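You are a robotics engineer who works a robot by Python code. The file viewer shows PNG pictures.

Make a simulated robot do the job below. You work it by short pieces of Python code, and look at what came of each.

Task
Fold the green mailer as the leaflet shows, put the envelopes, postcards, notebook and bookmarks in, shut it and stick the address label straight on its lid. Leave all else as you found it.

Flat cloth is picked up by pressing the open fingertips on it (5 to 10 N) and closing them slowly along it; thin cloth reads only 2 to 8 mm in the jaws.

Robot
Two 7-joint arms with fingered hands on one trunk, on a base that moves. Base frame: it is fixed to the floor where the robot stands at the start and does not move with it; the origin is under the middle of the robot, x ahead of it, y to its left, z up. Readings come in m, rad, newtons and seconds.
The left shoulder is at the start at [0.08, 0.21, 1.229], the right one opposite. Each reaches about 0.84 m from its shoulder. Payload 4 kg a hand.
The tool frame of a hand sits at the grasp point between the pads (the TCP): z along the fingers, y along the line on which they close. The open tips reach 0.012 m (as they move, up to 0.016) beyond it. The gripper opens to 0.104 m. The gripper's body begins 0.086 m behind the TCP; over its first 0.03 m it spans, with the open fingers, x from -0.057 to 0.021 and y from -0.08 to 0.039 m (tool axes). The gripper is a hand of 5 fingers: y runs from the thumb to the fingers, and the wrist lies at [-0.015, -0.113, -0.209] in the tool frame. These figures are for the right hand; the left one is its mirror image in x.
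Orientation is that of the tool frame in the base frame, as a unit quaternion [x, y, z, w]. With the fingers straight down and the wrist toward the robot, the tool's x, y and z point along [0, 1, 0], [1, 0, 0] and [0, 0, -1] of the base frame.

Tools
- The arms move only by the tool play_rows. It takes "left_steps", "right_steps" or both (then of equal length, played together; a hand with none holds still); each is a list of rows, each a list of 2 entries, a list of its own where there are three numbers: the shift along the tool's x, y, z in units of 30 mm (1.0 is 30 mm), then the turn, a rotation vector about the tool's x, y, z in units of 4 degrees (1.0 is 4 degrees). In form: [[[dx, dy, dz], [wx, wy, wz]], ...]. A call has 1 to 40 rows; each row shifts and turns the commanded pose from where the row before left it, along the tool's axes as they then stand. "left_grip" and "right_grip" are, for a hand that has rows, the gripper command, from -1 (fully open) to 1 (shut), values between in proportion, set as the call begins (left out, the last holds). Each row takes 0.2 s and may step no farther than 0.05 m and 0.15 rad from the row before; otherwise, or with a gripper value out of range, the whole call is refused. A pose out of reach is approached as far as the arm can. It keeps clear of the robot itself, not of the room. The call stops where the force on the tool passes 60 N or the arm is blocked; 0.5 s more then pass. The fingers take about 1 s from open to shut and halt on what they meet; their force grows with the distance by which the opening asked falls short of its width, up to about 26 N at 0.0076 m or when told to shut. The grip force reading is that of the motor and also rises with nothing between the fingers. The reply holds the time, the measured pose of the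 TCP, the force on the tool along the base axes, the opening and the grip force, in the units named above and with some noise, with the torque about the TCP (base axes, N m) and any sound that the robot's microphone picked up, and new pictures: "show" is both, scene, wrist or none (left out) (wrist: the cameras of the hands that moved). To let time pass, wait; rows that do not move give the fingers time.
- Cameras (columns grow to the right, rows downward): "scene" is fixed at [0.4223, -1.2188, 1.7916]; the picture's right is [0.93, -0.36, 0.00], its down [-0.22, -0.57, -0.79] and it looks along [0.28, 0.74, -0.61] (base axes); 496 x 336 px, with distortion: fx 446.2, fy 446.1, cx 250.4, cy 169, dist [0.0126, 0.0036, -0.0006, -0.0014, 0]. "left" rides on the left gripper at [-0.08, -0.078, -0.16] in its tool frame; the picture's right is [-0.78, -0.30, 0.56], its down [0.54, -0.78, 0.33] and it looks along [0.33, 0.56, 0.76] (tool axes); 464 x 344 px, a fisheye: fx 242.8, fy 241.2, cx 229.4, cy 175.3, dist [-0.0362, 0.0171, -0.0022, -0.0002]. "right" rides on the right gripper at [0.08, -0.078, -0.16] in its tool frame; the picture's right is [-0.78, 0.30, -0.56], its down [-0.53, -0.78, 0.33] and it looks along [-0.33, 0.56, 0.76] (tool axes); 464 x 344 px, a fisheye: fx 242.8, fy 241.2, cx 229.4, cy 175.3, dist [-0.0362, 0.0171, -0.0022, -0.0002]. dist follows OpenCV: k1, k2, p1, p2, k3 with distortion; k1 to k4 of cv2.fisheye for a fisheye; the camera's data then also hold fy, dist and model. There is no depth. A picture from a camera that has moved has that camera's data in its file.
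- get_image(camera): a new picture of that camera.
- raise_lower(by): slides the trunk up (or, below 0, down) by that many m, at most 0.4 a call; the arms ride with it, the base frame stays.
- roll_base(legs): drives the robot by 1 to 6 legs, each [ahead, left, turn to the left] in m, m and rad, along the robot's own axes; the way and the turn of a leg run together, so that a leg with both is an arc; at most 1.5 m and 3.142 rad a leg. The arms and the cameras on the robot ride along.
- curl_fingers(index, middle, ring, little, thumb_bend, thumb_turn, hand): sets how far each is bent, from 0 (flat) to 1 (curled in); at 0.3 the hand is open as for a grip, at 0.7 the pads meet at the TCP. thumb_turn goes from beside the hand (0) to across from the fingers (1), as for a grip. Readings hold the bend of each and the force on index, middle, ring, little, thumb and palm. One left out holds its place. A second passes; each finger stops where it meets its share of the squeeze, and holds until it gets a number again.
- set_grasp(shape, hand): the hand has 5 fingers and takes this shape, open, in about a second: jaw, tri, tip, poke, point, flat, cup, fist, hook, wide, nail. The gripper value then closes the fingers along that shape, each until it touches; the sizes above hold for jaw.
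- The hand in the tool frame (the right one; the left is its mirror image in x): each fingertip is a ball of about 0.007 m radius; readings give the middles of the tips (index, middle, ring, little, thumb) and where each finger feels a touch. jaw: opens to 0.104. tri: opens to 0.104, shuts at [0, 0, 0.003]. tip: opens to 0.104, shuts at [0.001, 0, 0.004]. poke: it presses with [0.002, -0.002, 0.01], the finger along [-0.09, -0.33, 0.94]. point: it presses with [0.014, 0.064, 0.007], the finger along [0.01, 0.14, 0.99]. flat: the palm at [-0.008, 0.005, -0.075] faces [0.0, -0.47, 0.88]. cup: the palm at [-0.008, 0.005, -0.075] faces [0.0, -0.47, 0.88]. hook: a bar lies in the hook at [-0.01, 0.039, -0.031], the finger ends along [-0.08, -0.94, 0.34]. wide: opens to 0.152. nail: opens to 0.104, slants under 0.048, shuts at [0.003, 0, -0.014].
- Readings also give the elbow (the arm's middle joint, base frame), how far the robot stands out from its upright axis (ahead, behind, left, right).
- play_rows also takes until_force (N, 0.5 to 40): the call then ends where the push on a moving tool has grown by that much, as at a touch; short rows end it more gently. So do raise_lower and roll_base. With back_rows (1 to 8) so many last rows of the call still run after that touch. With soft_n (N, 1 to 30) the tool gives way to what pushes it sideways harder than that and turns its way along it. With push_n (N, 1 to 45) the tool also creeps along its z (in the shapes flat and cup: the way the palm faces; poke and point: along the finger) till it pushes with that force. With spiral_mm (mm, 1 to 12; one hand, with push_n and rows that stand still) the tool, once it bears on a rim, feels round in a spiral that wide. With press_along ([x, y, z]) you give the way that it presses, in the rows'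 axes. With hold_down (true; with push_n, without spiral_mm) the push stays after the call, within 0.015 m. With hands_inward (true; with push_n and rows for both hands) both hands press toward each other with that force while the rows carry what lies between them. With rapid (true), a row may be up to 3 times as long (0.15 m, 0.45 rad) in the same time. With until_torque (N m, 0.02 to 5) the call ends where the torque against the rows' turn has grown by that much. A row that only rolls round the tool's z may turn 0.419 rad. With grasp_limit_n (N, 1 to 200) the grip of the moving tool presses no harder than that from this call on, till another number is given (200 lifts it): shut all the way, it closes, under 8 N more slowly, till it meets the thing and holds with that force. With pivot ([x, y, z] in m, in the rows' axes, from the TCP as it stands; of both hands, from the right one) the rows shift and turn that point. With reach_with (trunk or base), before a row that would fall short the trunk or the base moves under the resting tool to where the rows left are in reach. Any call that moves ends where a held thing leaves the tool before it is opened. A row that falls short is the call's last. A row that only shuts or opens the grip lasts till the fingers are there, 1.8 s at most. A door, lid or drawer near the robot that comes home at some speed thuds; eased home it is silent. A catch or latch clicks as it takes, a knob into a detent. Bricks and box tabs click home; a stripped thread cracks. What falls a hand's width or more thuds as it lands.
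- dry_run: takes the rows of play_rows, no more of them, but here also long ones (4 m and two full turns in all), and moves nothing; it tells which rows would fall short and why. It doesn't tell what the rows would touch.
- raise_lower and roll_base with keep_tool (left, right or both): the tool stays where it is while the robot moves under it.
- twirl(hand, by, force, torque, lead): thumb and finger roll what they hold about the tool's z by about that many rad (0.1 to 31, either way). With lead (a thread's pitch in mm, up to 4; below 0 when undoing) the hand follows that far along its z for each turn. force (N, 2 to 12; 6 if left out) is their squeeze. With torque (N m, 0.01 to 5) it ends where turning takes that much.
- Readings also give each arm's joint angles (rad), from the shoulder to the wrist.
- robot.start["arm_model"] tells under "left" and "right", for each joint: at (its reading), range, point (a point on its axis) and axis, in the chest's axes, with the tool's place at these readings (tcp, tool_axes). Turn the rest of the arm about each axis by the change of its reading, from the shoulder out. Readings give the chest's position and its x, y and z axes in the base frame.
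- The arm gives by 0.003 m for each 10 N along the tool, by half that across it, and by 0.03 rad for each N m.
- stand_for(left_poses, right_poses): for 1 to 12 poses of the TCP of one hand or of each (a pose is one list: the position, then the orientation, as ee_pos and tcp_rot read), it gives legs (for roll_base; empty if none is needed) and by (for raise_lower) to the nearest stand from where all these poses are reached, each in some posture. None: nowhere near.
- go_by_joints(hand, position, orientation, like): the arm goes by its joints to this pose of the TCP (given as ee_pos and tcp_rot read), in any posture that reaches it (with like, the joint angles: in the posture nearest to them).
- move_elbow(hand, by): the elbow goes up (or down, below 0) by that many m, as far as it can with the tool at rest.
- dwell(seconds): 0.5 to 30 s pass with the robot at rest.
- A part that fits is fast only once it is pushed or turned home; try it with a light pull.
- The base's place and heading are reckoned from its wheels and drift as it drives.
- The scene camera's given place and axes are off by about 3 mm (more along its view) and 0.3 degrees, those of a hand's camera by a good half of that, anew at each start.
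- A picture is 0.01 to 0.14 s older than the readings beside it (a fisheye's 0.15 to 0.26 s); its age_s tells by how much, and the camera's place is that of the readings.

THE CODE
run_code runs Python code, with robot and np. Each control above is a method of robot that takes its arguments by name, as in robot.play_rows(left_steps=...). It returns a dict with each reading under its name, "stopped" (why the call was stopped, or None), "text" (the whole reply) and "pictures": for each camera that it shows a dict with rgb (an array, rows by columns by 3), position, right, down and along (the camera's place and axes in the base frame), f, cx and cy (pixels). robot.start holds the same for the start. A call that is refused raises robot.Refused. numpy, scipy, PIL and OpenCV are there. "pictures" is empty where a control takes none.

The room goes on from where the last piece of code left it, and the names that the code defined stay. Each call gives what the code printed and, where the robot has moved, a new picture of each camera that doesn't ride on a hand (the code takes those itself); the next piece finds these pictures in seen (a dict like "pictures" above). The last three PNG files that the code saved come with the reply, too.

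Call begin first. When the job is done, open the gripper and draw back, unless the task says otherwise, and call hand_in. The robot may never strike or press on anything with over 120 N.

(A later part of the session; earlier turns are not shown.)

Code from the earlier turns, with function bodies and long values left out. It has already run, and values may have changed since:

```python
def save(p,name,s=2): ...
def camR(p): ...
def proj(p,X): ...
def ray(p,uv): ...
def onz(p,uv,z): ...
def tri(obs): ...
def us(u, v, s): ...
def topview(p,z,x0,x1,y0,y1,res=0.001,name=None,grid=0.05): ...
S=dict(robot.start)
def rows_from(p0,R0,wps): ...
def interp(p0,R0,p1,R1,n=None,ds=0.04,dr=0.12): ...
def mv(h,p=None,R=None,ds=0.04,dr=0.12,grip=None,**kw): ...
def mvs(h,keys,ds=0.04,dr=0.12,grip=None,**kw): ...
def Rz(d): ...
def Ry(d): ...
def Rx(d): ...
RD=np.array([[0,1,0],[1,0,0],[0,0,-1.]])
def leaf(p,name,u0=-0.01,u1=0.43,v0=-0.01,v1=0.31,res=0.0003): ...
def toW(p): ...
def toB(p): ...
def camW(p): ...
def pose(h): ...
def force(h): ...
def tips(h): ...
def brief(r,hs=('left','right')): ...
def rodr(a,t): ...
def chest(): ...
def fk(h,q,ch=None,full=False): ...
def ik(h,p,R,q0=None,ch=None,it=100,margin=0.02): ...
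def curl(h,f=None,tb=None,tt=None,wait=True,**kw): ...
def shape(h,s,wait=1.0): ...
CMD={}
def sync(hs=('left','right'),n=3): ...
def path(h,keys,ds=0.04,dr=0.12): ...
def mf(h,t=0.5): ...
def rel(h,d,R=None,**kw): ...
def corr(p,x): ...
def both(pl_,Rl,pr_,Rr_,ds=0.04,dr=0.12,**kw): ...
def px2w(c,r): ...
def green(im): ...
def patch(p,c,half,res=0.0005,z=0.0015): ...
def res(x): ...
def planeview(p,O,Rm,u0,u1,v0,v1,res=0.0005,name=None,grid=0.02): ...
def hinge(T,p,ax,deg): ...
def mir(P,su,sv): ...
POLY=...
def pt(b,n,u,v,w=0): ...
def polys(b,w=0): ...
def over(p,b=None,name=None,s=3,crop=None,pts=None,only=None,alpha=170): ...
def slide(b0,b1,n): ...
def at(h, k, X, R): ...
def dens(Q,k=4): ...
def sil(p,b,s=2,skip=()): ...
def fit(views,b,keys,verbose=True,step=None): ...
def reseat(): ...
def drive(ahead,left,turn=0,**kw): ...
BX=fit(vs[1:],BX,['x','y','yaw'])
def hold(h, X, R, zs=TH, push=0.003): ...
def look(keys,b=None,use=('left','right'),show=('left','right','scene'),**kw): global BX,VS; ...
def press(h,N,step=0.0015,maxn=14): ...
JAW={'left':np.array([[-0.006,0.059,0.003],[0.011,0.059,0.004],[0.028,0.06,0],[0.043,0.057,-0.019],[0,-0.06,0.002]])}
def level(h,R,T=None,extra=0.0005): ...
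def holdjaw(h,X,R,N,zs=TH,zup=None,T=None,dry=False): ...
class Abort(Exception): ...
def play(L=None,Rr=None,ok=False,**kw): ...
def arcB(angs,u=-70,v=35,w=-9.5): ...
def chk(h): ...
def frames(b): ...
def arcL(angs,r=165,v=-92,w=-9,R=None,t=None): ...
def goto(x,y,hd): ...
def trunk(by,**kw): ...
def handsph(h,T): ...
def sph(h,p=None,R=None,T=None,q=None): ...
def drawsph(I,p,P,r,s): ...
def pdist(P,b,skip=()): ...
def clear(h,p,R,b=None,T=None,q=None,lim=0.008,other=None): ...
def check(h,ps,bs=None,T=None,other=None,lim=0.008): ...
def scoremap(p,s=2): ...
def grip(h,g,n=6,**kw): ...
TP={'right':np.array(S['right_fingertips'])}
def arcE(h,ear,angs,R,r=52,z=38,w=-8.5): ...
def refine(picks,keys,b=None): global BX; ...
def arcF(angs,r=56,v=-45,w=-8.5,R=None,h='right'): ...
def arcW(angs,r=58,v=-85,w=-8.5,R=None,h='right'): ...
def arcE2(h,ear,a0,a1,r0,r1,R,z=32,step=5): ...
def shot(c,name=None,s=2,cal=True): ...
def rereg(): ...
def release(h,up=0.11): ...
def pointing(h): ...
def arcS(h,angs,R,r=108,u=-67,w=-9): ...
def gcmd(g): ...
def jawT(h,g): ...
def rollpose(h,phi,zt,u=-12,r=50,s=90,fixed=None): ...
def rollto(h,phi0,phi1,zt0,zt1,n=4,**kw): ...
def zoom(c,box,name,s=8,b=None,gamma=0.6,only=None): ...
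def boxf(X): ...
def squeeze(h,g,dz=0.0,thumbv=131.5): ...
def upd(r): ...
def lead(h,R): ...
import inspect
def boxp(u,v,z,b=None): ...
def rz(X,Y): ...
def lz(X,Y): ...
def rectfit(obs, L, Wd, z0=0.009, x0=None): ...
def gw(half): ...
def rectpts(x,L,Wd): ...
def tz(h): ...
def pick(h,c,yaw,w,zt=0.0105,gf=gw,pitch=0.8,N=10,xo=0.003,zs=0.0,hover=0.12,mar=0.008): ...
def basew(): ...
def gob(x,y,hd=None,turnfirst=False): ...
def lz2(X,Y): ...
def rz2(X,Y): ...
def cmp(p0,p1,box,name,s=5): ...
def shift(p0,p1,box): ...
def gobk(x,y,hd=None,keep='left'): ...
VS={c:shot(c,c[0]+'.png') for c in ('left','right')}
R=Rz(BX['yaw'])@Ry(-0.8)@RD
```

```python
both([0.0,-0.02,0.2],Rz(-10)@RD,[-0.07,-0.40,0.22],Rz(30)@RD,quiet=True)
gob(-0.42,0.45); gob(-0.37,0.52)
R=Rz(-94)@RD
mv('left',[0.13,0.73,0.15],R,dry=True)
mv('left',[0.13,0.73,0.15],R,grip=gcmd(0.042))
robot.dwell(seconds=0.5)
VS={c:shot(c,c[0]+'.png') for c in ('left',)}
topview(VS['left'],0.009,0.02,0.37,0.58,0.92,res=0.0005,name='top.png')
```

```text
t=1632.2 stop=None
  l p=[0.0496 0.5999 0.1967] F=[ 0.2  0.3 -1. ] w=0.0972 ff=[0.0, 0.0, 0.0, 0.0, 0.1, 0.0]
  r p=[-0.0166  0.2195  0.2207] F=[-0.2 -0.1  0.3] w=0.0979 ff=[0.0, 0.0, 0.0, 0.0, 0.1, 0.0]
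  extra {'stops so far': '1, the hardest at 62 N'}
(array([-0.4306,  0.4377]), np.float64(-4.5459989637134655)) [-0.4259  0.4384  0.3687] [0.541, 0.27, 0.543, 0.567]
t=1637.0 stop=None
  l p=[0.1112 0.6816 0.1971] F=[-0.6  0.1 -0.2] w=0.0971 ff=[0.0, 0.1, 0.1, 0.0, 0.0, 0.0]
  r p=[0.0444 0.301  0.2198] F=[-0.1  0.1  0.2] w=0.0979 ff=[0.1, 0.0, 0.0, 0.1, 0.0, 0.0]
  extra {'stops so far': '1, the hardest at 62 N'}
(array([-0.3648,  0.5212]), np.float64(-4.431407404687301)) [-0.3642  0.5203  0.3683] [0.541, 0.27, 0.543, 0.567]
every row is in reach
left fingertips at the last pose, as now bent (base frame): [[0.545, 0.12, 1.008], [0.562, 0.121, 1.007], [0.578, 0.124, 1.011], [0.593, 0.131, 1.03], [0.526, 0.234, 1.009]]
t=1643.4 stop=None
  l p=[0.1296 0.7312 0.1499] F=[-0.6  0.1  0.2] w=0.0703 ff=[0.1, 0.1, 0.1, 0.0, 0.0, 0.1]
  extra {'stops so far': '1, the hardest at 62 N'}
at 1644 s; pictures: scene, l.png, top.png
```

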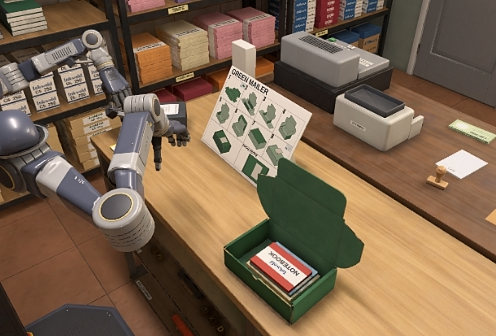

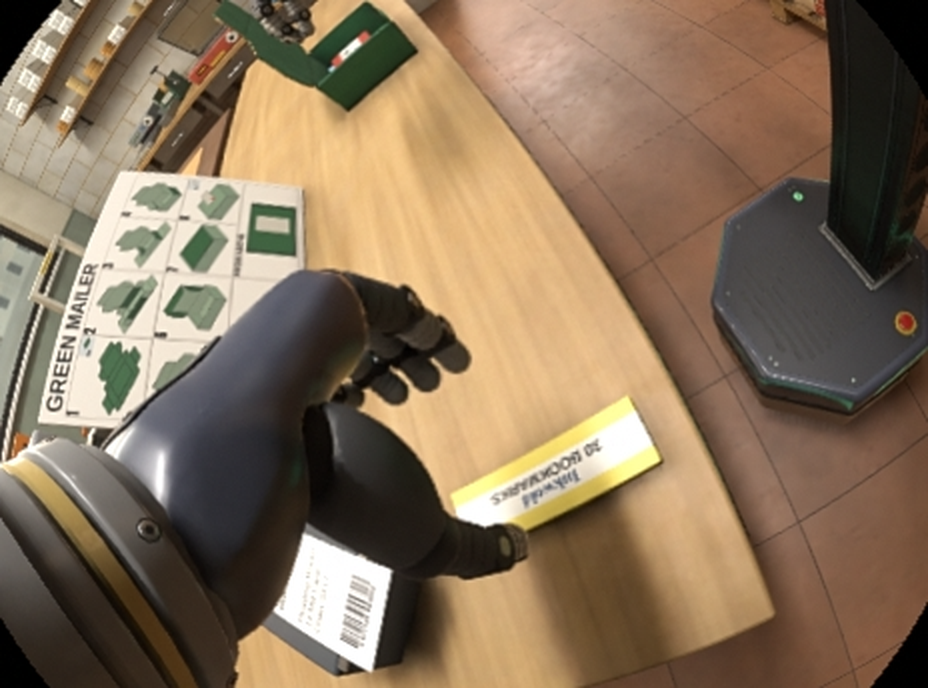

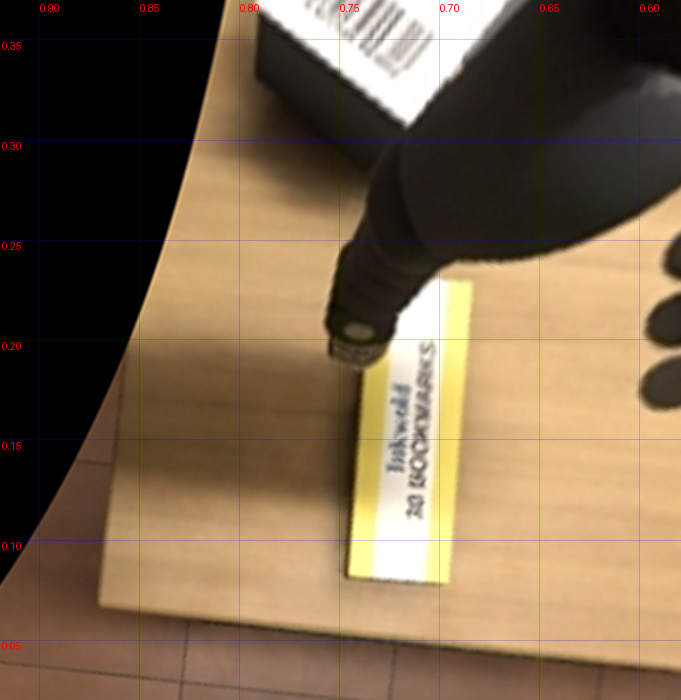

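```python
chk('left')
pick('left',(0.1555,0.7145),-94.5,0.05,zt=0.0098,gf=gcmd,hover=0.08,N=10,mar=0.009)
VS={c:shot(c,c[0]+'.png') for c in ('left',)}
```

```text
[-0.2719  0.1027  3.63  ] [ 5.9  5.8 10.5 21.9  7. ] [0.0, 0.1, 0.0, 0.0, 3.3, 0.0]
[ 0.0105 -0.0345  2.66  ] [ 7.4  8.1 11.7 24.1  7.6] [0.0, 0.0, 0.0, 0.0, 2.3, 0.1]
[0.1877 1.04   2.84  ] [ 8.1  8.6 12.  24.5  8. ] [4.6, 3.3, 1.3, 0.1, 11.9, 0.1] [[-0.0063, 0.0265, 0.0038], [0.0116, 0.0274, 0.0034], [0.0279, 0.0269, 0.0], [0.043, 0.0235, -0.0125], [-0.0001, -0.0333, 0.0032]] 0.0425 [[-0.0068, 0.0218, 0.0036], [0.0114, 0.0226, 0.0037], [0.0286, 0.0214, 0.0018], None, [-0.0006, -0.0303, 0.0048]]
[-0.0182 -0.0258 -0.68  ] [4.8, 3.5, 1.5, 0.0, 9.8, 0.0] [[-0.0063, 0.0265, 0.0038], [0.0116, 0.0274, 0.0034], [0.0274, 0.0271, 0.0011], [0.043, 0.0235, -0.0125], [-0.0001, -0.0333, 0.0032]] [[-0.0066, 0.0221, 0.0041], [0.0103, 0.0221, 0.0037], [0.0281, 0.0214, 0.0024], None, [0.0002, -0.0274, 0.0026]]
at 1656 s; pictures: scene, l.png
```

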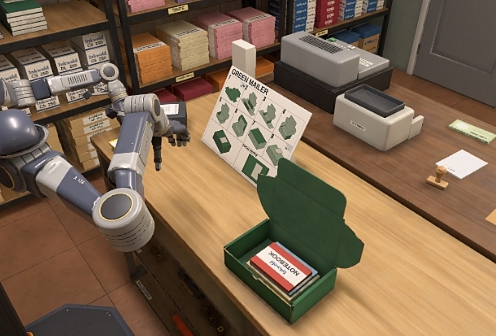

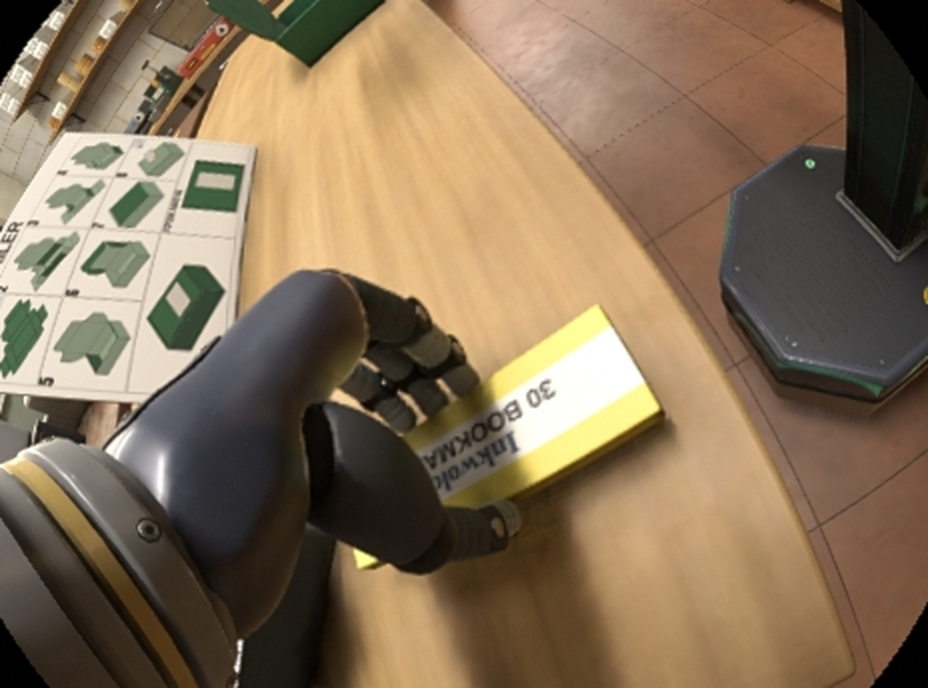

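```python
mvs('left',[([0.14,0.71,0.06],None),([0.14,0.66,0.11],None),([0.165,0.62,0.12],Rz(-2)@Ry(-0.8)@RD)],ds=0.02,dr=0.08,quiet=True)
gob(-0.475,-0.17)
print(S['left_finger forces'],S.get('left_touch'))
mv('right',[-0.01,-0.33,0.2],Rz(35)@RD,quiet=True)
look(['x','y','yaw'],use=('right',),show=('left','right'),step=[0.008,0.008,2])
print(fit([VS['left']],BX,['x','y','yaw'])['x'])
```

```text
t=1665.9 stop=None
  l p=[ 0.0529 -0.0804  0.1193] F=[-0.3 -0.7 -0.4] w=0.0418 ff=[5.1, 3.6, 1.1, 0.0, 9.9, 0.0]
  r p=[-0.0716 -0.3985  0.2212] F=[-0.2  0.3  0. ] w=0.0979 ff=[0.0, 0.0, 0.0, 0.0, 0.1, 0.0]
  extra {'left_touch': [[-0.0067, 0.0217, 0.0039], [0.0108, 0.0209, 0.0038], [0.0277, 0.0225, 0.0014], None, [0.001, -0.0273, 0.0031]], 'stops so far': '1, the hardest at 62 N'}
(array([-0.4812, -0.1727]), np.float64(-5.290844097383534)) [-0.4772 -0.173   0.3685] [0.585, 0.27, 0.475, 0.567]
[5.2, 4.0, 1.0, 0.0, 10.2, 0.1] [[-0.0073, 0.0223, 0.0035], [0.011, 0.0225, 0.0049], [0.0281, 0.0225, 0.0022], None, [0.0008, -0.0279, 0.0033]]
{'x': 0.0932, 'y': -0.0917, 'yaw': -2.9}
{'x': 0.093, 'y': -0.0917, 'yaw': -2.5}
0.09299421178698729
at 1669 s; pictures: scene, l.png, r.png
```

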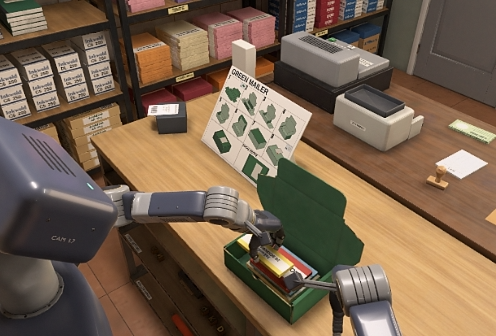

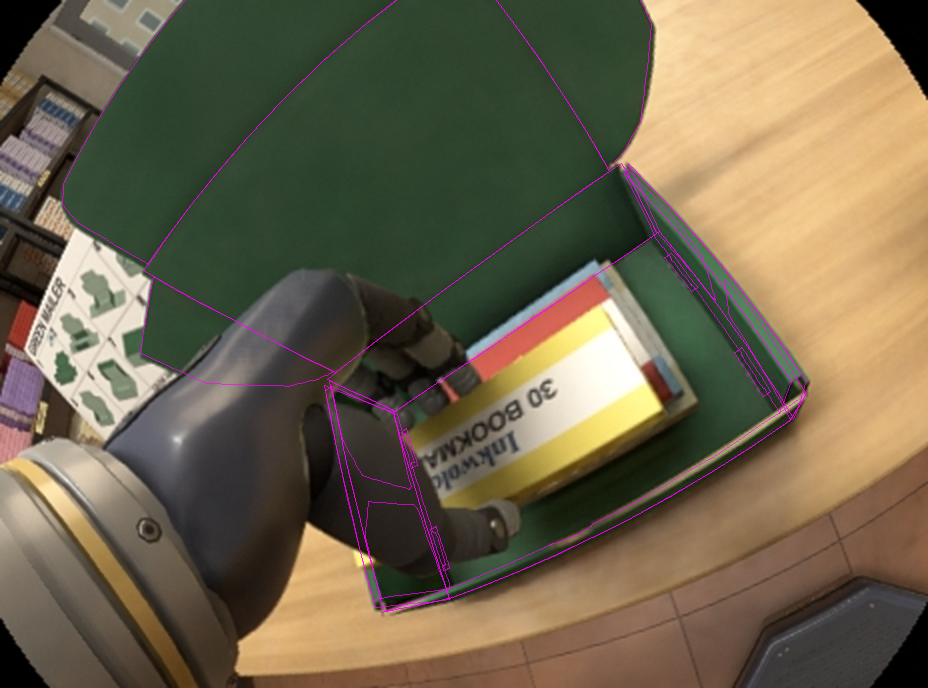

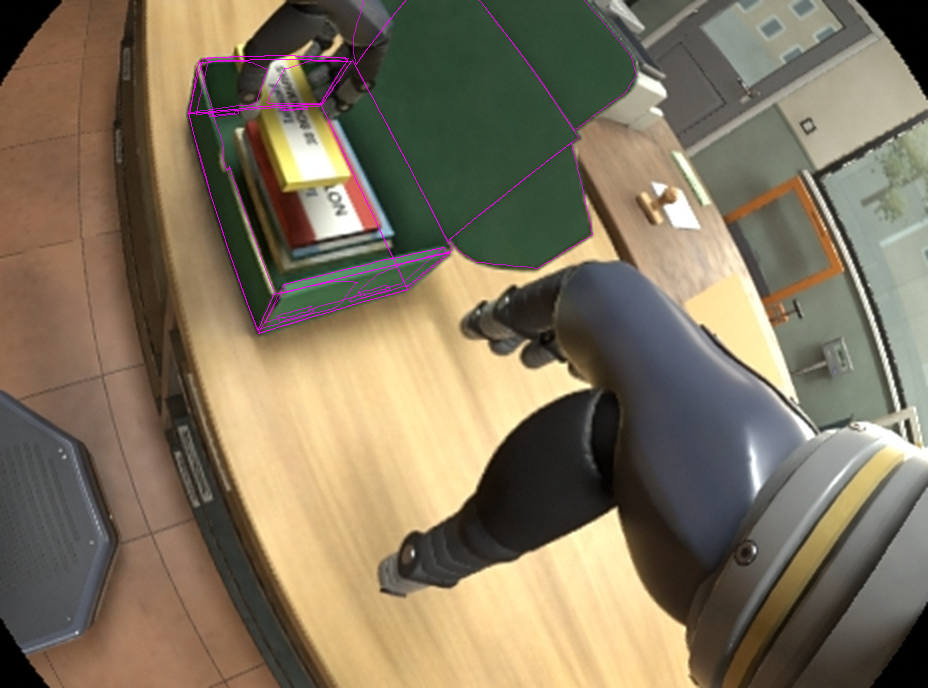

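```python
BX.update(x=0.0931,y=-0.0917,yaw=-2.7)
R=Rz(BX['yaw'])@Ry(-0.8)@RD
mv('left',boxp(14,-3,100),R,ds=0.02,dr=0.03,quiet=True)
r=mv('left',boxp(14,-3,60),R,ds=0.015,quiet=True); print(S['left_width'],S['left_finger forces'])
r=mv('left',boxp(14,-3,42),R,ds=0.003,until_force=3); print(boxf(tips('left')).round(1),mf('left'))
grip('left',gcmd(0.040),n=8,ok=True); print(boxf(tips('left')).round(1),mf('left'),S['left_finger forces'])
rel('left',[0,0,0.018],ds=0.003,ok=True,quiet=True); print(mf('left'),S['left_finger forces'])
mv('left',boxp(0,0,130),R,quiet=True); chk('left')
mv('left',boxp(-60,10,170),R,quiet=True,grip=-1,grasp_limit_n=200)
mv('left',boxp(-100,200,200),Rz(-25)@RD,quiet=True)
look(['x','y','yaw'],use=('right','left'),show=()); rereg(); look([])
```

```text
0.043 [5.3, 4.0, 0.9, 0.0, 9.9, 0.0]
t=1672.5 stop=stopped in row 6 (left hand): the force on the tool changed by as much as was asked; the commanded pose now lies on the row's line, as far along as the tool got
  l p=[ 0.1076 -0.0943  0.0495] F=[ 0.4  0.1 -0.7] w=0.0428 ff=[5.3, 4.0, 1.0, 0.0, 10.6, 0.0]
  extra {'left_touch': [[-0.0052, 0.0227, 0.0036], [0.0108, 0.0223, 0.0045], [0.027, 0.0219, 0.0023], None, [-0.0001, -0.0282, 0.0029]], 'stops so far': '1, the hardest at 62 N', 'stopped in row 6 (left hand)': "the force on the tool changed by as much as was asked; the commanded pose now lies on the row's line, as far along as the tool got"}
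[[ 41.8  -8.9  44.9]
 [ 41.4   9.4  45.6]
 [ 42.5  25.   49.6]
 [ 38.   41.   62.4]
 [-18.7  -2.   45.9]] [ 0.2836  0.1444 -0.16  ]
[[ 53.9  -9.   45.4]
 [ 53.6   9.2  46.8]
 [ 55.   24.6  49.8]
 [ 56.2  40.7  62.2]
 [-27.3  -3.   46.4]] [-1.3695  0.2033 -0.3   ] [0.0, 0.8, 0.0, 0.0, 0.1, 0.0]
[0.1381 0.1464 0.07  ] [0.0, 0.0, 0.0, 0.0, 0.0, 0.0]
resync left [-0.0016 -0.0009 -0.0007]
{'x': 0.093, 'y': -0.0908, 'yaw': -2.9}
{'x': 0.1415, 'y': -0.0405, 'yaw': 4.1}
at 1690 s; pictures: scene, l.png, r.png, s.png
```

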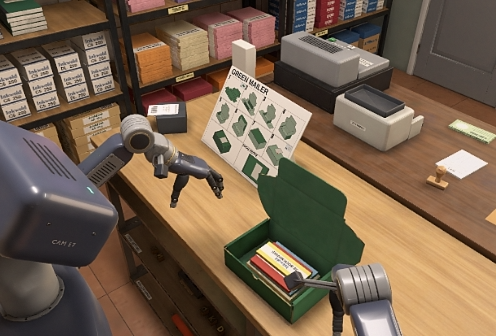

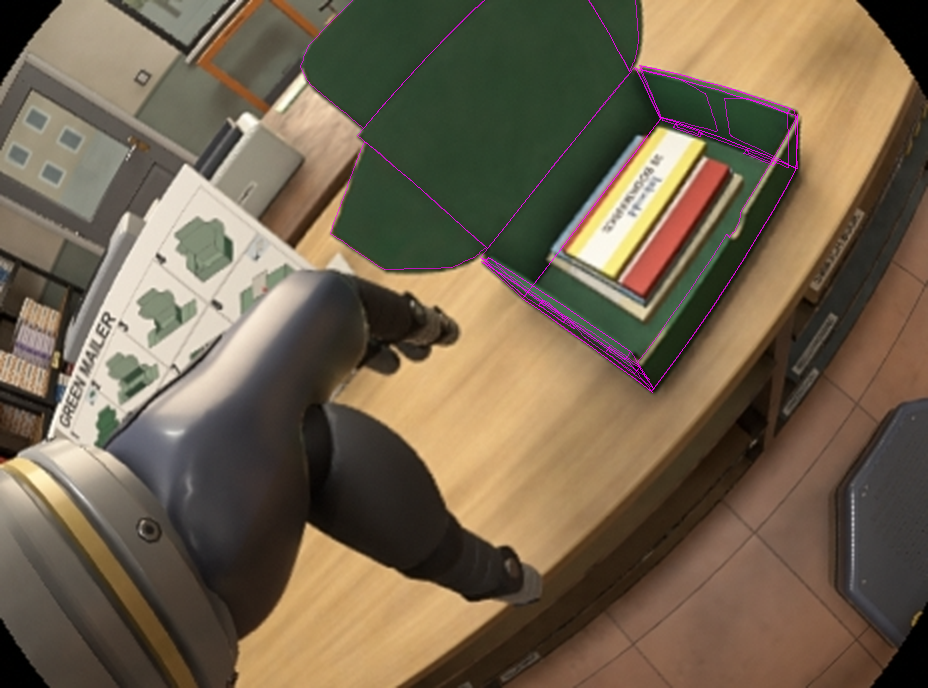

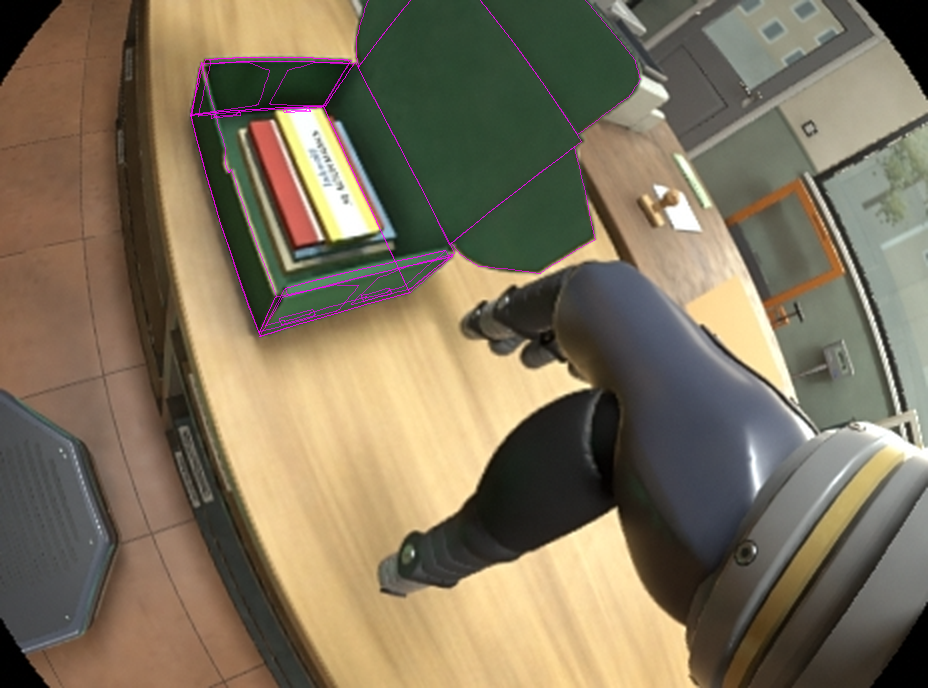

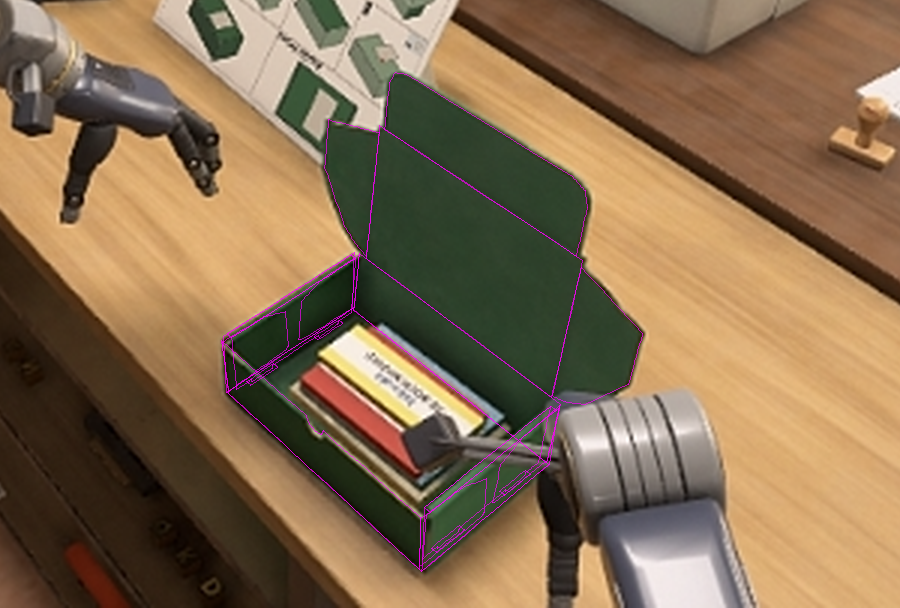

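```python
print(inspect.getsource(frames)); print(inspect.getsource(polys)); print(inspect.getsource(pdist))
import re
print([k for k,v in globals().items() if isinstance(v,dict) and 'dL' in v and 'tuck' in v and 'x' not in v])
both([-0.03,0.09,0.22],Rz(-25)@RD,[-0.05,-0.42,0.22],Rz(30)@RD,quiet=True)
gob(-0.46,-0.063,-3)
look(['x','y','yaw'],show=()); rereg(); look([],show=('left',))
```

```text
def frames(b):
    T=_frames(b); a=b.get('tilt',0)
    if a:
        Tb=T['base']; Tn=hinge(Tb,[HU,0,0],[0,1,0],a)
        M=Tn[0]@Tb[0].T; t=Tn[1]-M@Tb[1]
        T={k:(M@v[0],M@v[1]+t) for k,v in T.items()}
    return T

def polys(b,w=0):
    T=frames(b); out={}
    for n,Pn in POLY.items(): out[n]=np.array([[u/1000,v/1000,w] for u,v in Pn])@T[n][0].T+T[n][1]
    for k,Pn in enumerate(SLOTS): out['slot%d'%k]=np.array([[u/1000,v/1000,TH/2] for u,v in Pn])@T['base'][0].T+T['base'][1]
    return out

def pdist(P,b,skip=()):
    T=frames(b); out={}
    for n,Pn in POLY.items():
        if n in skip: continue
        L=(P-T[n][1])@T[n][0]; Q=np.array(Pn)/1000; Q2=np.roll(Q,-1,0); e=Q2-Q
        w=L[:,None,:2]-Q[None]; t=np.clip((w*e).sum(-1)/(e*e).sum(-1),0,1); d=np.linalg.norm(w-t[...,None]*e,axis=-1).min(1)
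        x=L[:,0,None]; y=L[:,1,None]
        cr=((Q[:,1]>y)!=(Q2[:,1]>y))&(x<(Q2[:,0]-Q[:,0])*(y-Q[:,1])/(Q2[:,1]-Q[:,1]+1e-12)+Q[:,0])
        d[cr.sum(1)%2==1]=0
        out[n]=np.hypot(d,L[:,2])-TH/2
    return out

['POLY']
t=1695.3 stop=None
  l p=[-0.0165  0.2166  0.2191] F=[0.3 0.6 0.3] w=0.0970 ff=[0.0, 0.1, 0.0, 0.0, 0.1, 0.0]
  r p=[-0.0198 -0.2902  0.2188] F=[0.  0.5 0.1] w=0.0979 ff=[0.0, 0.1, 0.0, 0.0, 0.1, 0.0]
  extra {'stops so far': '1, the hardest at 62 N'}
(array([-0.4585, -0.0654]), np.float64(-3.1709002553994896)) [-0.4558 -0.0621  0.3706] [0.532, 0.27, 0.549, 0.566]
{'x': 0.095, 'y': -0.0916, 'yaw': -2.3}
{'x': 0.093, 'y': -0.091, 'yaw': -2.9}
at 1703 s; pictures: scene, l.png
```

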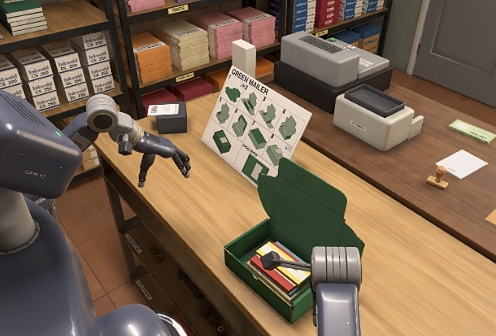

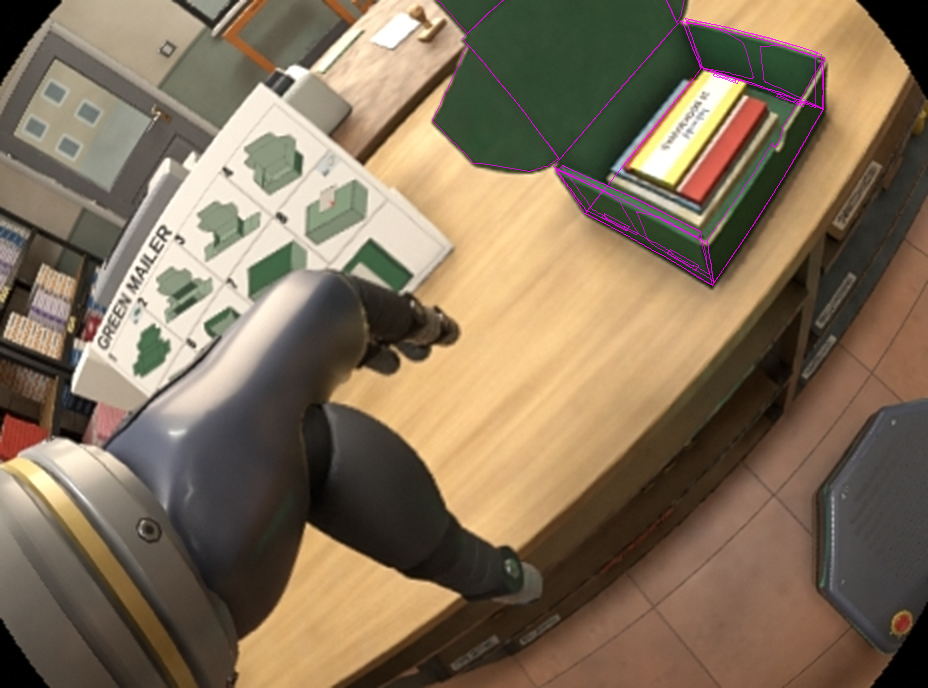

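```python
print(POLY['dL'],POLY['tuck'],POLY['lid'],POLY['F'])
BK=rectfit([(VS['left'],us(*uv,2),k) for uv,k in [((677,191),0),((630,172),1),((706,71),2),((746,86),3)]],0.15,0.05,z0=0.0425); print(boxf(np.r_[BK[:2],BK[3]]))
def holdpose(h,yaw,pitch,v,gap=1.0,zs=42.5,T=None):
    sg=1 if h=='right' else -1; T=JAW[h] if T is None else T
    R=Rz(BX['yaw']+sg*yaw)@Ry(-pitch)@RD
    p=at(h,T[4],boxp(0,v,zs+7.5),R)
    for i in range(3):
        P,r,n=sph(h,p,R,T); d=(pdist(P,BX)['lid']-r); k=np.argmin(d)
        p=p+Rz(BX['yaw'])@[d[k]-gap/1000,0,0]
    return p,R,n[k]
for yaw,pitch in [(20,55),(30,55),(35,55),(35,60),(45,55),(45,50)]:
    p,R,n=holdpose('right',yaw,pitch,10); q,e=ik('right',p,R)
    print(yaw,pitch,n,boxf(JAW['right']@R.T+p).round(0).tolist(),round(e,4),clear('right',p,R,dict(BX,dL=110,tuck=105),JAW['right'],q,lim=0.02),np.round(q,2))
```

```text
[(152, 111), (156, 124), (168, 142), (218, 174), (272, 174), (294, 111)] [(301, -105), (301, 105), (349, 105), (362, 100), (367, 87), (367, -87), (362, -100), (349, -105)] [(150, -111), (150, 111), (301, 111), (301, -111)] [(-77.5, -120), (-77.5, 120), (-150, 120), (-150, 10.5), (-142, 7.5), (-139.5, 0), (-142, -7.5), (-150, -10.5), (-150, -120)]
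[ 0.1012 -0.0855 -0.6143  0.0499] [-0.4 -0.1  0.3 -0.1 -0.8  0.8  0.9 -0.5]
[ 5.9024  6.4171 49.8948]
20 55 f2 [[69.0, 39.0, 147.0], [75.0, 24.0, 146.0], [78.0, 7.0, 149.0], [67.0, -13.0, 158.0], [6.0, 10.0, 50.0]] 0.0 lid:f2=1 lid:f1=4 lid:f0=11 lid:f3=13 [ 0.31  0.23 -0.88  1.53 -1.08 -0.23  1.25]
30 55 f2 [[63.0, 50.0, 147.0], [72.0, 35.0, 146.0], [78.0, 19.0, 149.0], [71.0, -2.0, 158.0], [6.0, 10.0, 50.0]] 0.0001 lid:f2=1 lid:f1=7 lid:f3=9 lid:f0=16 [ 0.55  0.33 -1.11  1.51 -0.24 -0.05  0.54]
35 55 f2 [[61.0, 55.0, 147.0], [71.0, 41.0, 146.0], [78.0, 26.0, 149.0], [73.0, 3.0, 158.0], [7.0, 10.0, 50.0]] 0.0002 lid:f2=1 lid:f3=7 lid:f1=8 lid:f0=19 [ 0.66  0.45 -1.3   1.48  0.07  0.    0.37]
35 60 f2 [[61.0, 50.0, 153.0], [72.0, 36.0, 152.0], [79.0, 20.0, 155.0], [73.0, -2.0, 162.0], [15.0, 10.0, 50.0]] 0.0 lid:f2=1 lid:f3=8 lid:f1=8 F:wrist=11 lid:f0=19 [ 0.65  0.43 -1.27  1.42  0.14  0.14  0.27]
45 55 f2 [[56.0, 63.0, 147.0], [68.0, 52.0, 146.0], [78.0, 38.0, 149.0], [77.0, 15.0, 158.0], [11.0, 10.0, 50.0]] 0.0001 lid:f2=1 lid:f3=3 lid:f1=11 F:wrist=20 [ 0.7   0.81 -1.63  1.39  0.7   0.2   0.11]
45 50 f2 [[55.0, 69.0, 141.0], [68.0, 57.0, 140.0], [78.0, 44.0, 143.0], [77.0, 21.0, 153.0], [5.0, 10.0, 50.0]] 0.0 lid:f2=1 lid:f3=3 lid:f1=11 [ 0.7   0.81 -1.59  1.44  0.65  0.06  0.16]
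at 1703 s; pictures: none, as the robot has not moved
```

```python
HP={h:holdpose(h,30,55,10 if h=='right' else -10) for h in ('left','right')}
def dpose(h,a,yaw,pitch=0,r=48,u=245,w=-8.5,b=None):
    s=1 if h=='left' else -1; n='dL' if s>0 else 'dR'
    bb=dict(b or BX,**{n:a}); R=Rz(BX['yaw']-s*yaw)@Ry(-pitch)@RD
    return (at(h,TP[h][0],pt(bb,n,u,s*(111+r),w),R),R),bb
q,e=ik('right',*HP['right'][:2]); oth=sph('right',*HP['right'][:2],JAW['right'],q)
for yaw0,yaw1,pitch in [(80,80,0),(90,70,0),(90,70,-15)]:
    print(yaw0,yaw1,pitch)
    A=[0,20,45,70,90,110]; L=[dpose('left',a,yaw0+(yaw1-yaw0)*a/110,pitch) for a in A]
    check('left',[l[0] for l in L],[l[1] for l in L],TP['left'],oth,lim=0.012)
```

```text
80 80 0
0  dL:f0=-3
1  dL:f0=0
2  dL:f0=0
3  dL:f0=0
4  dL:f0=0
5  dL:f0=0
90 70 0
0 ik 0.013 dL:f0=-1
1  dL:f0=0
2  dL:f0=0
3  dL:f0=0
4  dL:f0=0
5  dL:f0=0
90 70 -15
0 ik 0.004 dL:f0=-1
1  dL:f0=0
2  dL:f0=0
3  dL:f0=0
4  dL:f0=0
5  dL:f0=0
at 1703 s; pictures: none, as the robot has not moved
```

```python
def sethold(h,N=12):
    p,R,n=HP[h]; d=Rz(BX['yaw'])@np.array([-0.025,0,0])
    mvs(h,[(p+d+[0,0,0.09],R),(p+d*0.3+[0,0,0.02],R)],quiet=True,grip=-1,grasp_limit_n=200); chk(h)
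    print(toW(S[h+'_elbow']),boxf(tips(h)).round(1).tolist())
    mv(h,p+[0,0,0.004],R,ds=0.004,until_force=4,quiet=True)
    press(h,N); print(boxf(tips(h)).round(1).tolist())
p,R,n=HP['right']
mvs('right',[(p+[-0.025,0,0.09],R),(p,R)],dry=True)
pointing('left')
sethold('right')
look([],show=('left','scene'))
```

```text
every row is in reach
right fingertips at the last pose, as now bent (base frame): [[0.791, -0.558, 1.006], [0.804, -0.569, 1.009], [0.814, -0.583, 1.012], [0.812, -0.606, 1.019], [0.747, -0.61, 0.912]]
[0.0, 1.0, 1.0, 1.0, 0.99, 0.87]
resync right [0.0009 0.0011 0.003 ]
[-0.3248 -0.3538  0.0895] [[56.1, 49.8, 167.2], [65.4, 35.8, 169.3], [72.8, 19.3, 172.2], [63.2, -1.9, 180.1], [-0.4, 11.1, 72.9]]
t=1719.3 stop=stopped in row 6 (right hand): the force on the tool changed by as much as was asked; the commanded pose now lies on the row's line, as far along as the tool got
  r p=[ 0.1282 -0.0663  0.1078] F=[ 0.7 -0.   0.2] w=0.0979 ff=[0.1, 0.0, 0.0, 0.0, 0.3, 0.0]
  extra {'stops so far': '1, the hardest at 62 N', 'stopped in row 6 (right hand)': "the force on the tool changed by as much as was asked; the commanded pose now lies on the row's line, as far along as the tool got"}
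press right [ 0.1276 -0.0674  0.1064] [ 0.4969 -0.2227 14.17  ] [0.1, 0.0, 0.0, 0.0, 14.2, 0.0]
[[58.6, 47.5, 151.4], [69.2, 33.6, 152.2], [76.6, 17.1, 155.0], [67.1, -4.2, 162.9], [4.2, 9.9, 57.9]]
at 1725 s; pictures: scene, l.png, s.png
```

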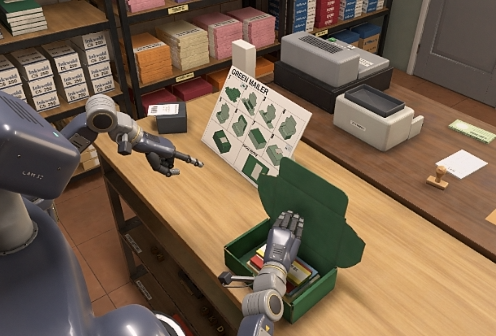

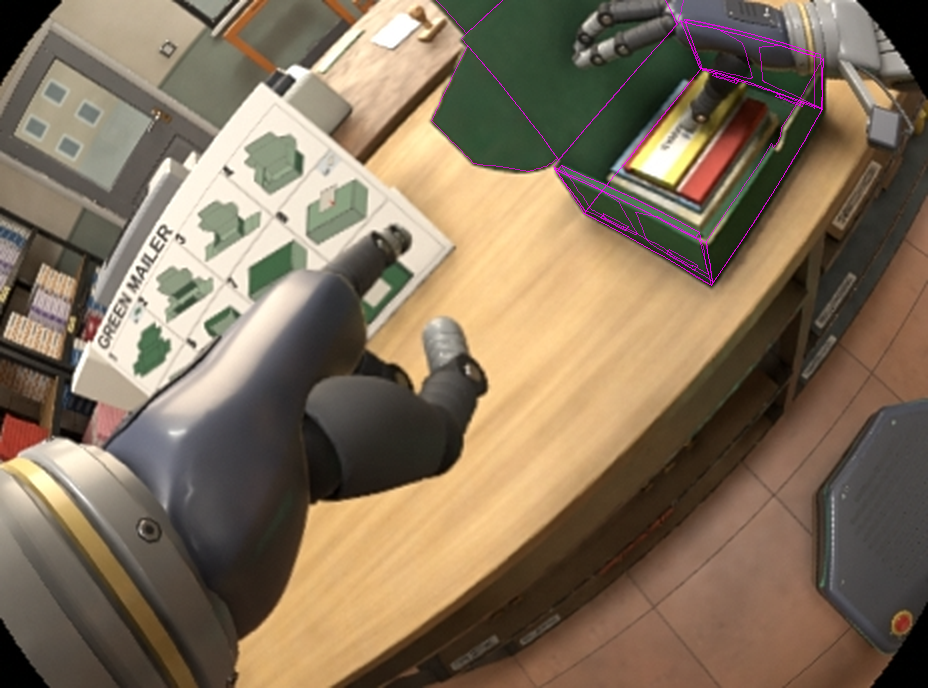

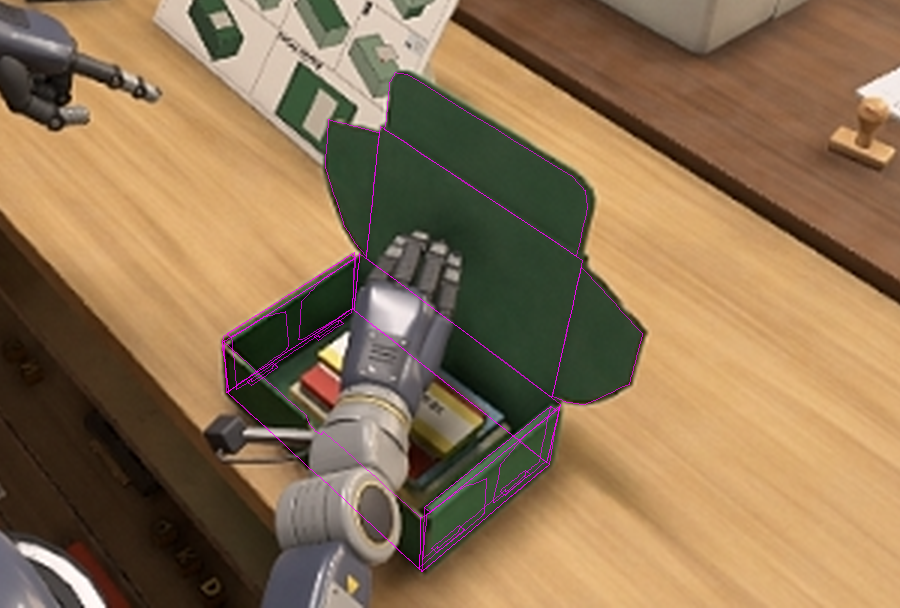

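```python
def behind(h,dry=False):
    k=[dpose(h,0,80,r=110,w=40)[0],dpose(h,0,80,r=100,w=-26)[0],dpose(h,0,80,r=48,w=-22)[0]]
    mvs(h,k,dry=dry,quiet=True)
def darc(h,a0,a1,b,step=4,**kw):
    A=np.linspace(a0,a1,int(np.ceil(abs(a1-a0)/step))+1)[1:]
    w=[dpose(h,a,80,b=b,**kw)[0] for a in A]
    w=interp(*CMD[h],*w[0],ds=0.004)+w[1:]
    r=play(L=w if h=='left' else None,Rr=w if h=='right' else None,quiet=True,ok=True)
    o='right' if h=='left' else 'left'; f=mf(h); g=np.round(force(o),1)
    print(a1,r['stopped'],f.round(1),S[h+'_finger forces'],g,S[o+'_finger forces'],boxf(tips(h)[0]).round(1))
behind('left',True); behind('left'); chk('left')
look([],show=('scene',))
bL=dict(BX,lid=2.5)
darc('left',-10,10,bL); darc('left',10,25,bL); darc('left',25,45,bL)
look([],b=dict(BX,dL=45,lid=2.5),show=('left','scene'))
```

```text
left hand would fall short: row 11 (row 11: joint 4 at its end (1 is at the shoulder); short by 0.011 m and 0.0 rad; another posture of the arm reaches the last pose; with reach_with the robot looks for a place from which the rows are in reach)
left fingertips at the last pose, as now bent (base frame): [[0.809, -0.439, 1.026], [0.787, -0.336, 1.059], [0.8, -0.328, 1.065], [0.81, -0.322, 1.069], [0.777, -0.382, 1.029]]
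t=1727.9 stop=None
  l p=[0.2056 0.2126 0.1432] F=[0.7 0.2 0. ] w=0.0506 ff=[0.0, 0.0, 0.1, 0.1, 0.1, 0.0]
  extra {'left hand out of reach, approached as far as the arm can': 'row 11 (row 11: joint 4 at its end (1 is at the shoulder); short by 0.011 m and 0.0 rad)', 'right_touch': [None, None, None, None, [0.004, -0.0655, 0.0073]], 'stops so far': '1, the hardest at 62 N'}
Traceback (most recent call last):
  File "code161", line 11, in <module>
    behind('left',True); behind('left'); chk('left')
                         ~~~~~~^^^^^^^^
  File "code161", line 3, in behind
    mvs(h,k,dry=dry,quiet=True)
    ~~~^^^^^^^^^^^^^^^^^^^^^^^^
  File "code4", line 60, in mvs
    return play(L=w if h=='left' else None,Rr=w if h=='right' else None,**kw)
  File "code43", line 8, in play
    if short or (r['stopped'] and not ok and not ('until_force' in kw and 'as much as was asked' in r['stopped'])): raise Abort(str(r['stopped'])+' short=%s'%short)
                                                                                                                    ^^^^^^^^^^^^^^^^^^^^^^^^^^^^^^^^^^^^^^^^^^^^^^^^
Abort: None short=True
at 1729 s; pictures: scene
```

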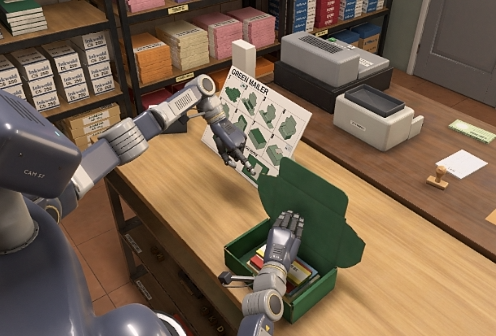

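```python
sync(('left',)); print(boxf(tips('left')[0]),toW(S['left_elbow']))
def reach(h,keys):
    import io,contextlib
    with contextlib.redirect_stdout(io.StringIO()): r=mvs(h,keys,dry=True)
    ok='every row is in reach' in r['text']
    if not ok: print(r['text'].split('\n')[0])
    return ok
k=[dpose('left',0,76,r=85,w=-18)[0],dpose('left',0,76,r=48,w=-20)[0]]
print(reach('left',k)); check('left',k,T=TP['left'],lim=0.015)
```

```text
[103.908  212.0627 167.3407] [-0.0884  0.2539  0.3459]
True
0  
1  dL:f0=7
at 1731 s; pictures: scene
```

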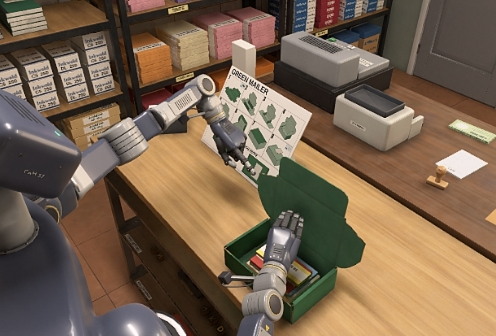

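```python
def darc(h,a0,a1,b,step=4,yaw=76,**kw):
    A=np.linspace(a0,a1,int(np.ceil(abs(a1-a0)/step))+1)[1:]
    w=[dpose(h,a,yaw,b=b,**kw)[0] for a in A]
    w=interp(*CMD[h],*w[0],ds=0.004)+w[1:]
    r=play(L=w if h=='left' else None,Rr=w if h=='right' else None,quiet=True,ok=True)
    o='right' if h=='left' else 'left'; f=mf(h); g=np.round(force(o),1)
    print(a1,r['stopped'],f.round(1),S[h+'_finger forces'],g,S[o+'_finger forces'],boxf(tips(h)[0]).round(1))
mvs('left',k,ds=0.015,quiet=True); chk('left')
bL=dict(BX,lid=2.5)
darc('left',-10,10,bL); darc('left',10,25,bL); darc('left',25,45,bL)
look([],b=dict(BX,dL=45,lid=2.5),show=('left','scene'))
```

```text
10 None [ 0.9  0.  -0.2] [1.2, 0.0, 0.1, 0.1, 0.1, 0.0] [-0.6  0.6 14.3] [0.1, 0.0, 1.7, 0.0, 14.0, 0.0] [ 89.3 157.8 175.3]
25 None [2.  0.3 0.6] [1.2, 0.0, 0.1, 0.0, 0.0, 0.1] [-1.4  0.1 13.6] [0.0, 0.0, 1.5, 0.1, 14.5, 0.0] [ 73.8 163.9 165.5]
45 None [0.9 1.2 0.1] [0.9, 0.0, 0.0, 0.2, 0.0, 0.1] [-1.2 -1.2 13.9] [0.1, 0.1, 0.7, 0.1, 14.7, 0.0] [ 61.9 157.6 165. ]
at 1742 s; pictures: scene, l.png, s.png
```

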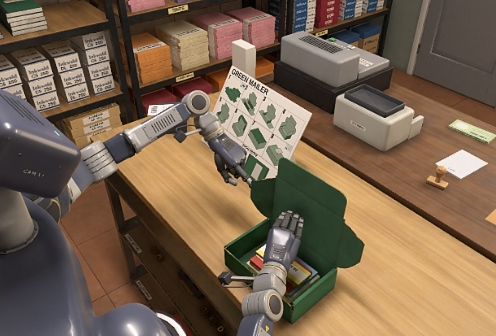

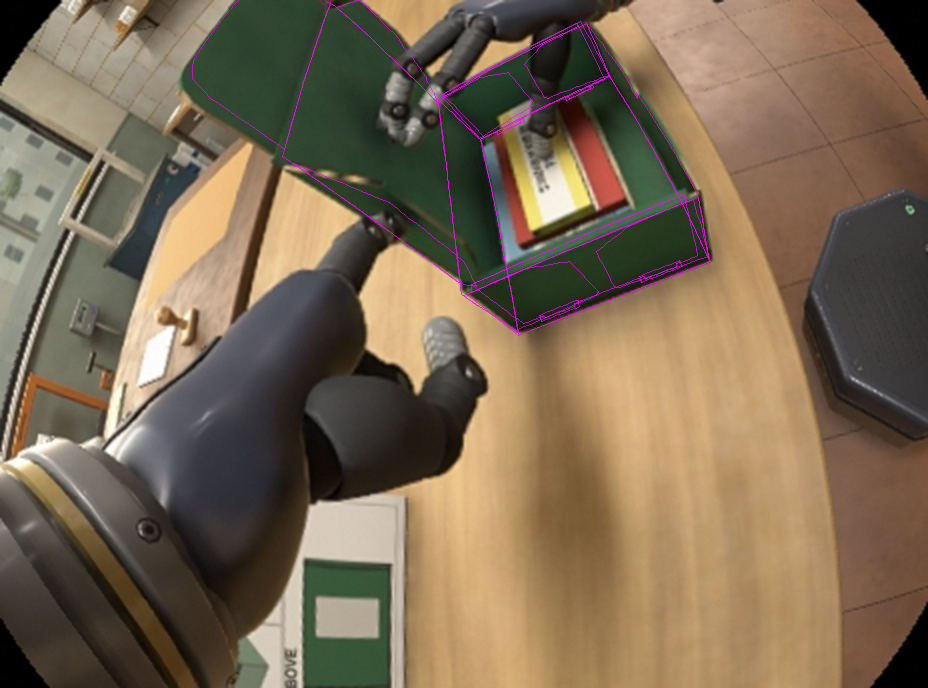

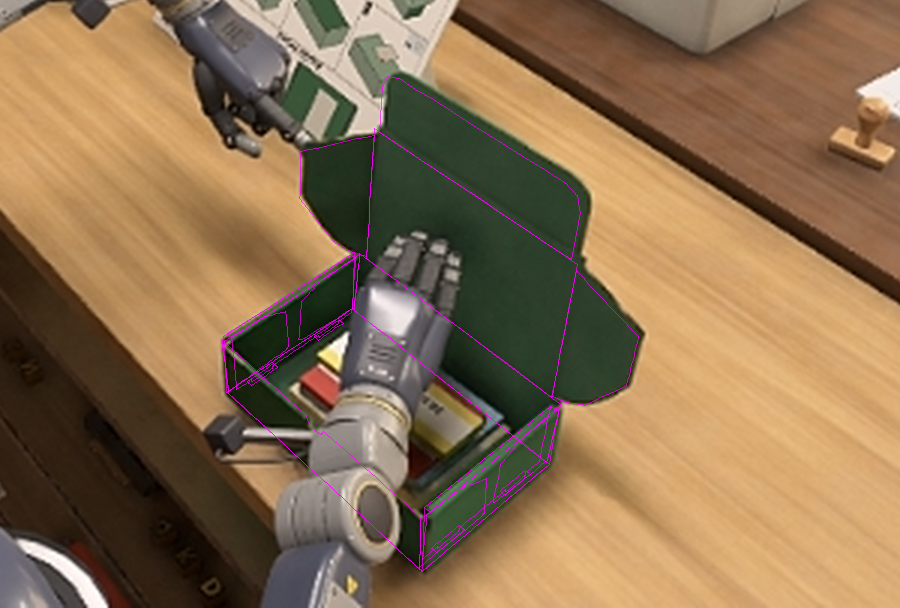

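```python
BX.update(lid=0); bL=dict(BX,lid=0.5)
darc('left',45,75,bL); darc('left',75,105,bL)
look(['dL'],b=dict(BX,dL=105),use=('left','scene'),show=('left',))
darc('left',105,65,bL)
mv('left',*dpose('left',65,76,r=70,w=-40)[0],quiet=True)
look(['dL','lid'],b=dict(BX,dL=80),use=('left','scene'),show=()); over(VS['left'],BX,'a.png',2); over(VS['scene'],BX,'s.png',crop=(450,400,1350,1008))
```

```text
75 None [ 1.   2.  -0.5] [2.3, 0.0, 0.0, 0.0, 0.1, 0.0] [-1.1 -0.4 10.9] [0.1, 0.0, 1.2, 0.1, 9.8, 0.0] [ 46.9 131.9 175. ]
105 None [-0.6  1.   0.6] [1.1, 0.0, 0.0, 0.0, 0.1, 0.0] [-0.2 -0.4 11.2] [0.0, 0.0, 0.0, 0.1, 10.5, 0.0] [ 40.5 113.3 165.4]
{'dL': 106.3}
65 None [ 0.5  0.  -0.5] [0.0, 0.0, 0.0, 0.0, 0.0, 0.0] [-0.  -1.  10.8] [0.0, 0.1, 0.0, 0.0, 10.4, 0.0] [ 48.8 139.4 171.1]
{'dL': 79.8, 'lid': 0.3}
at 1753 s; pictures: scene, l.png, a.png, s.png
```

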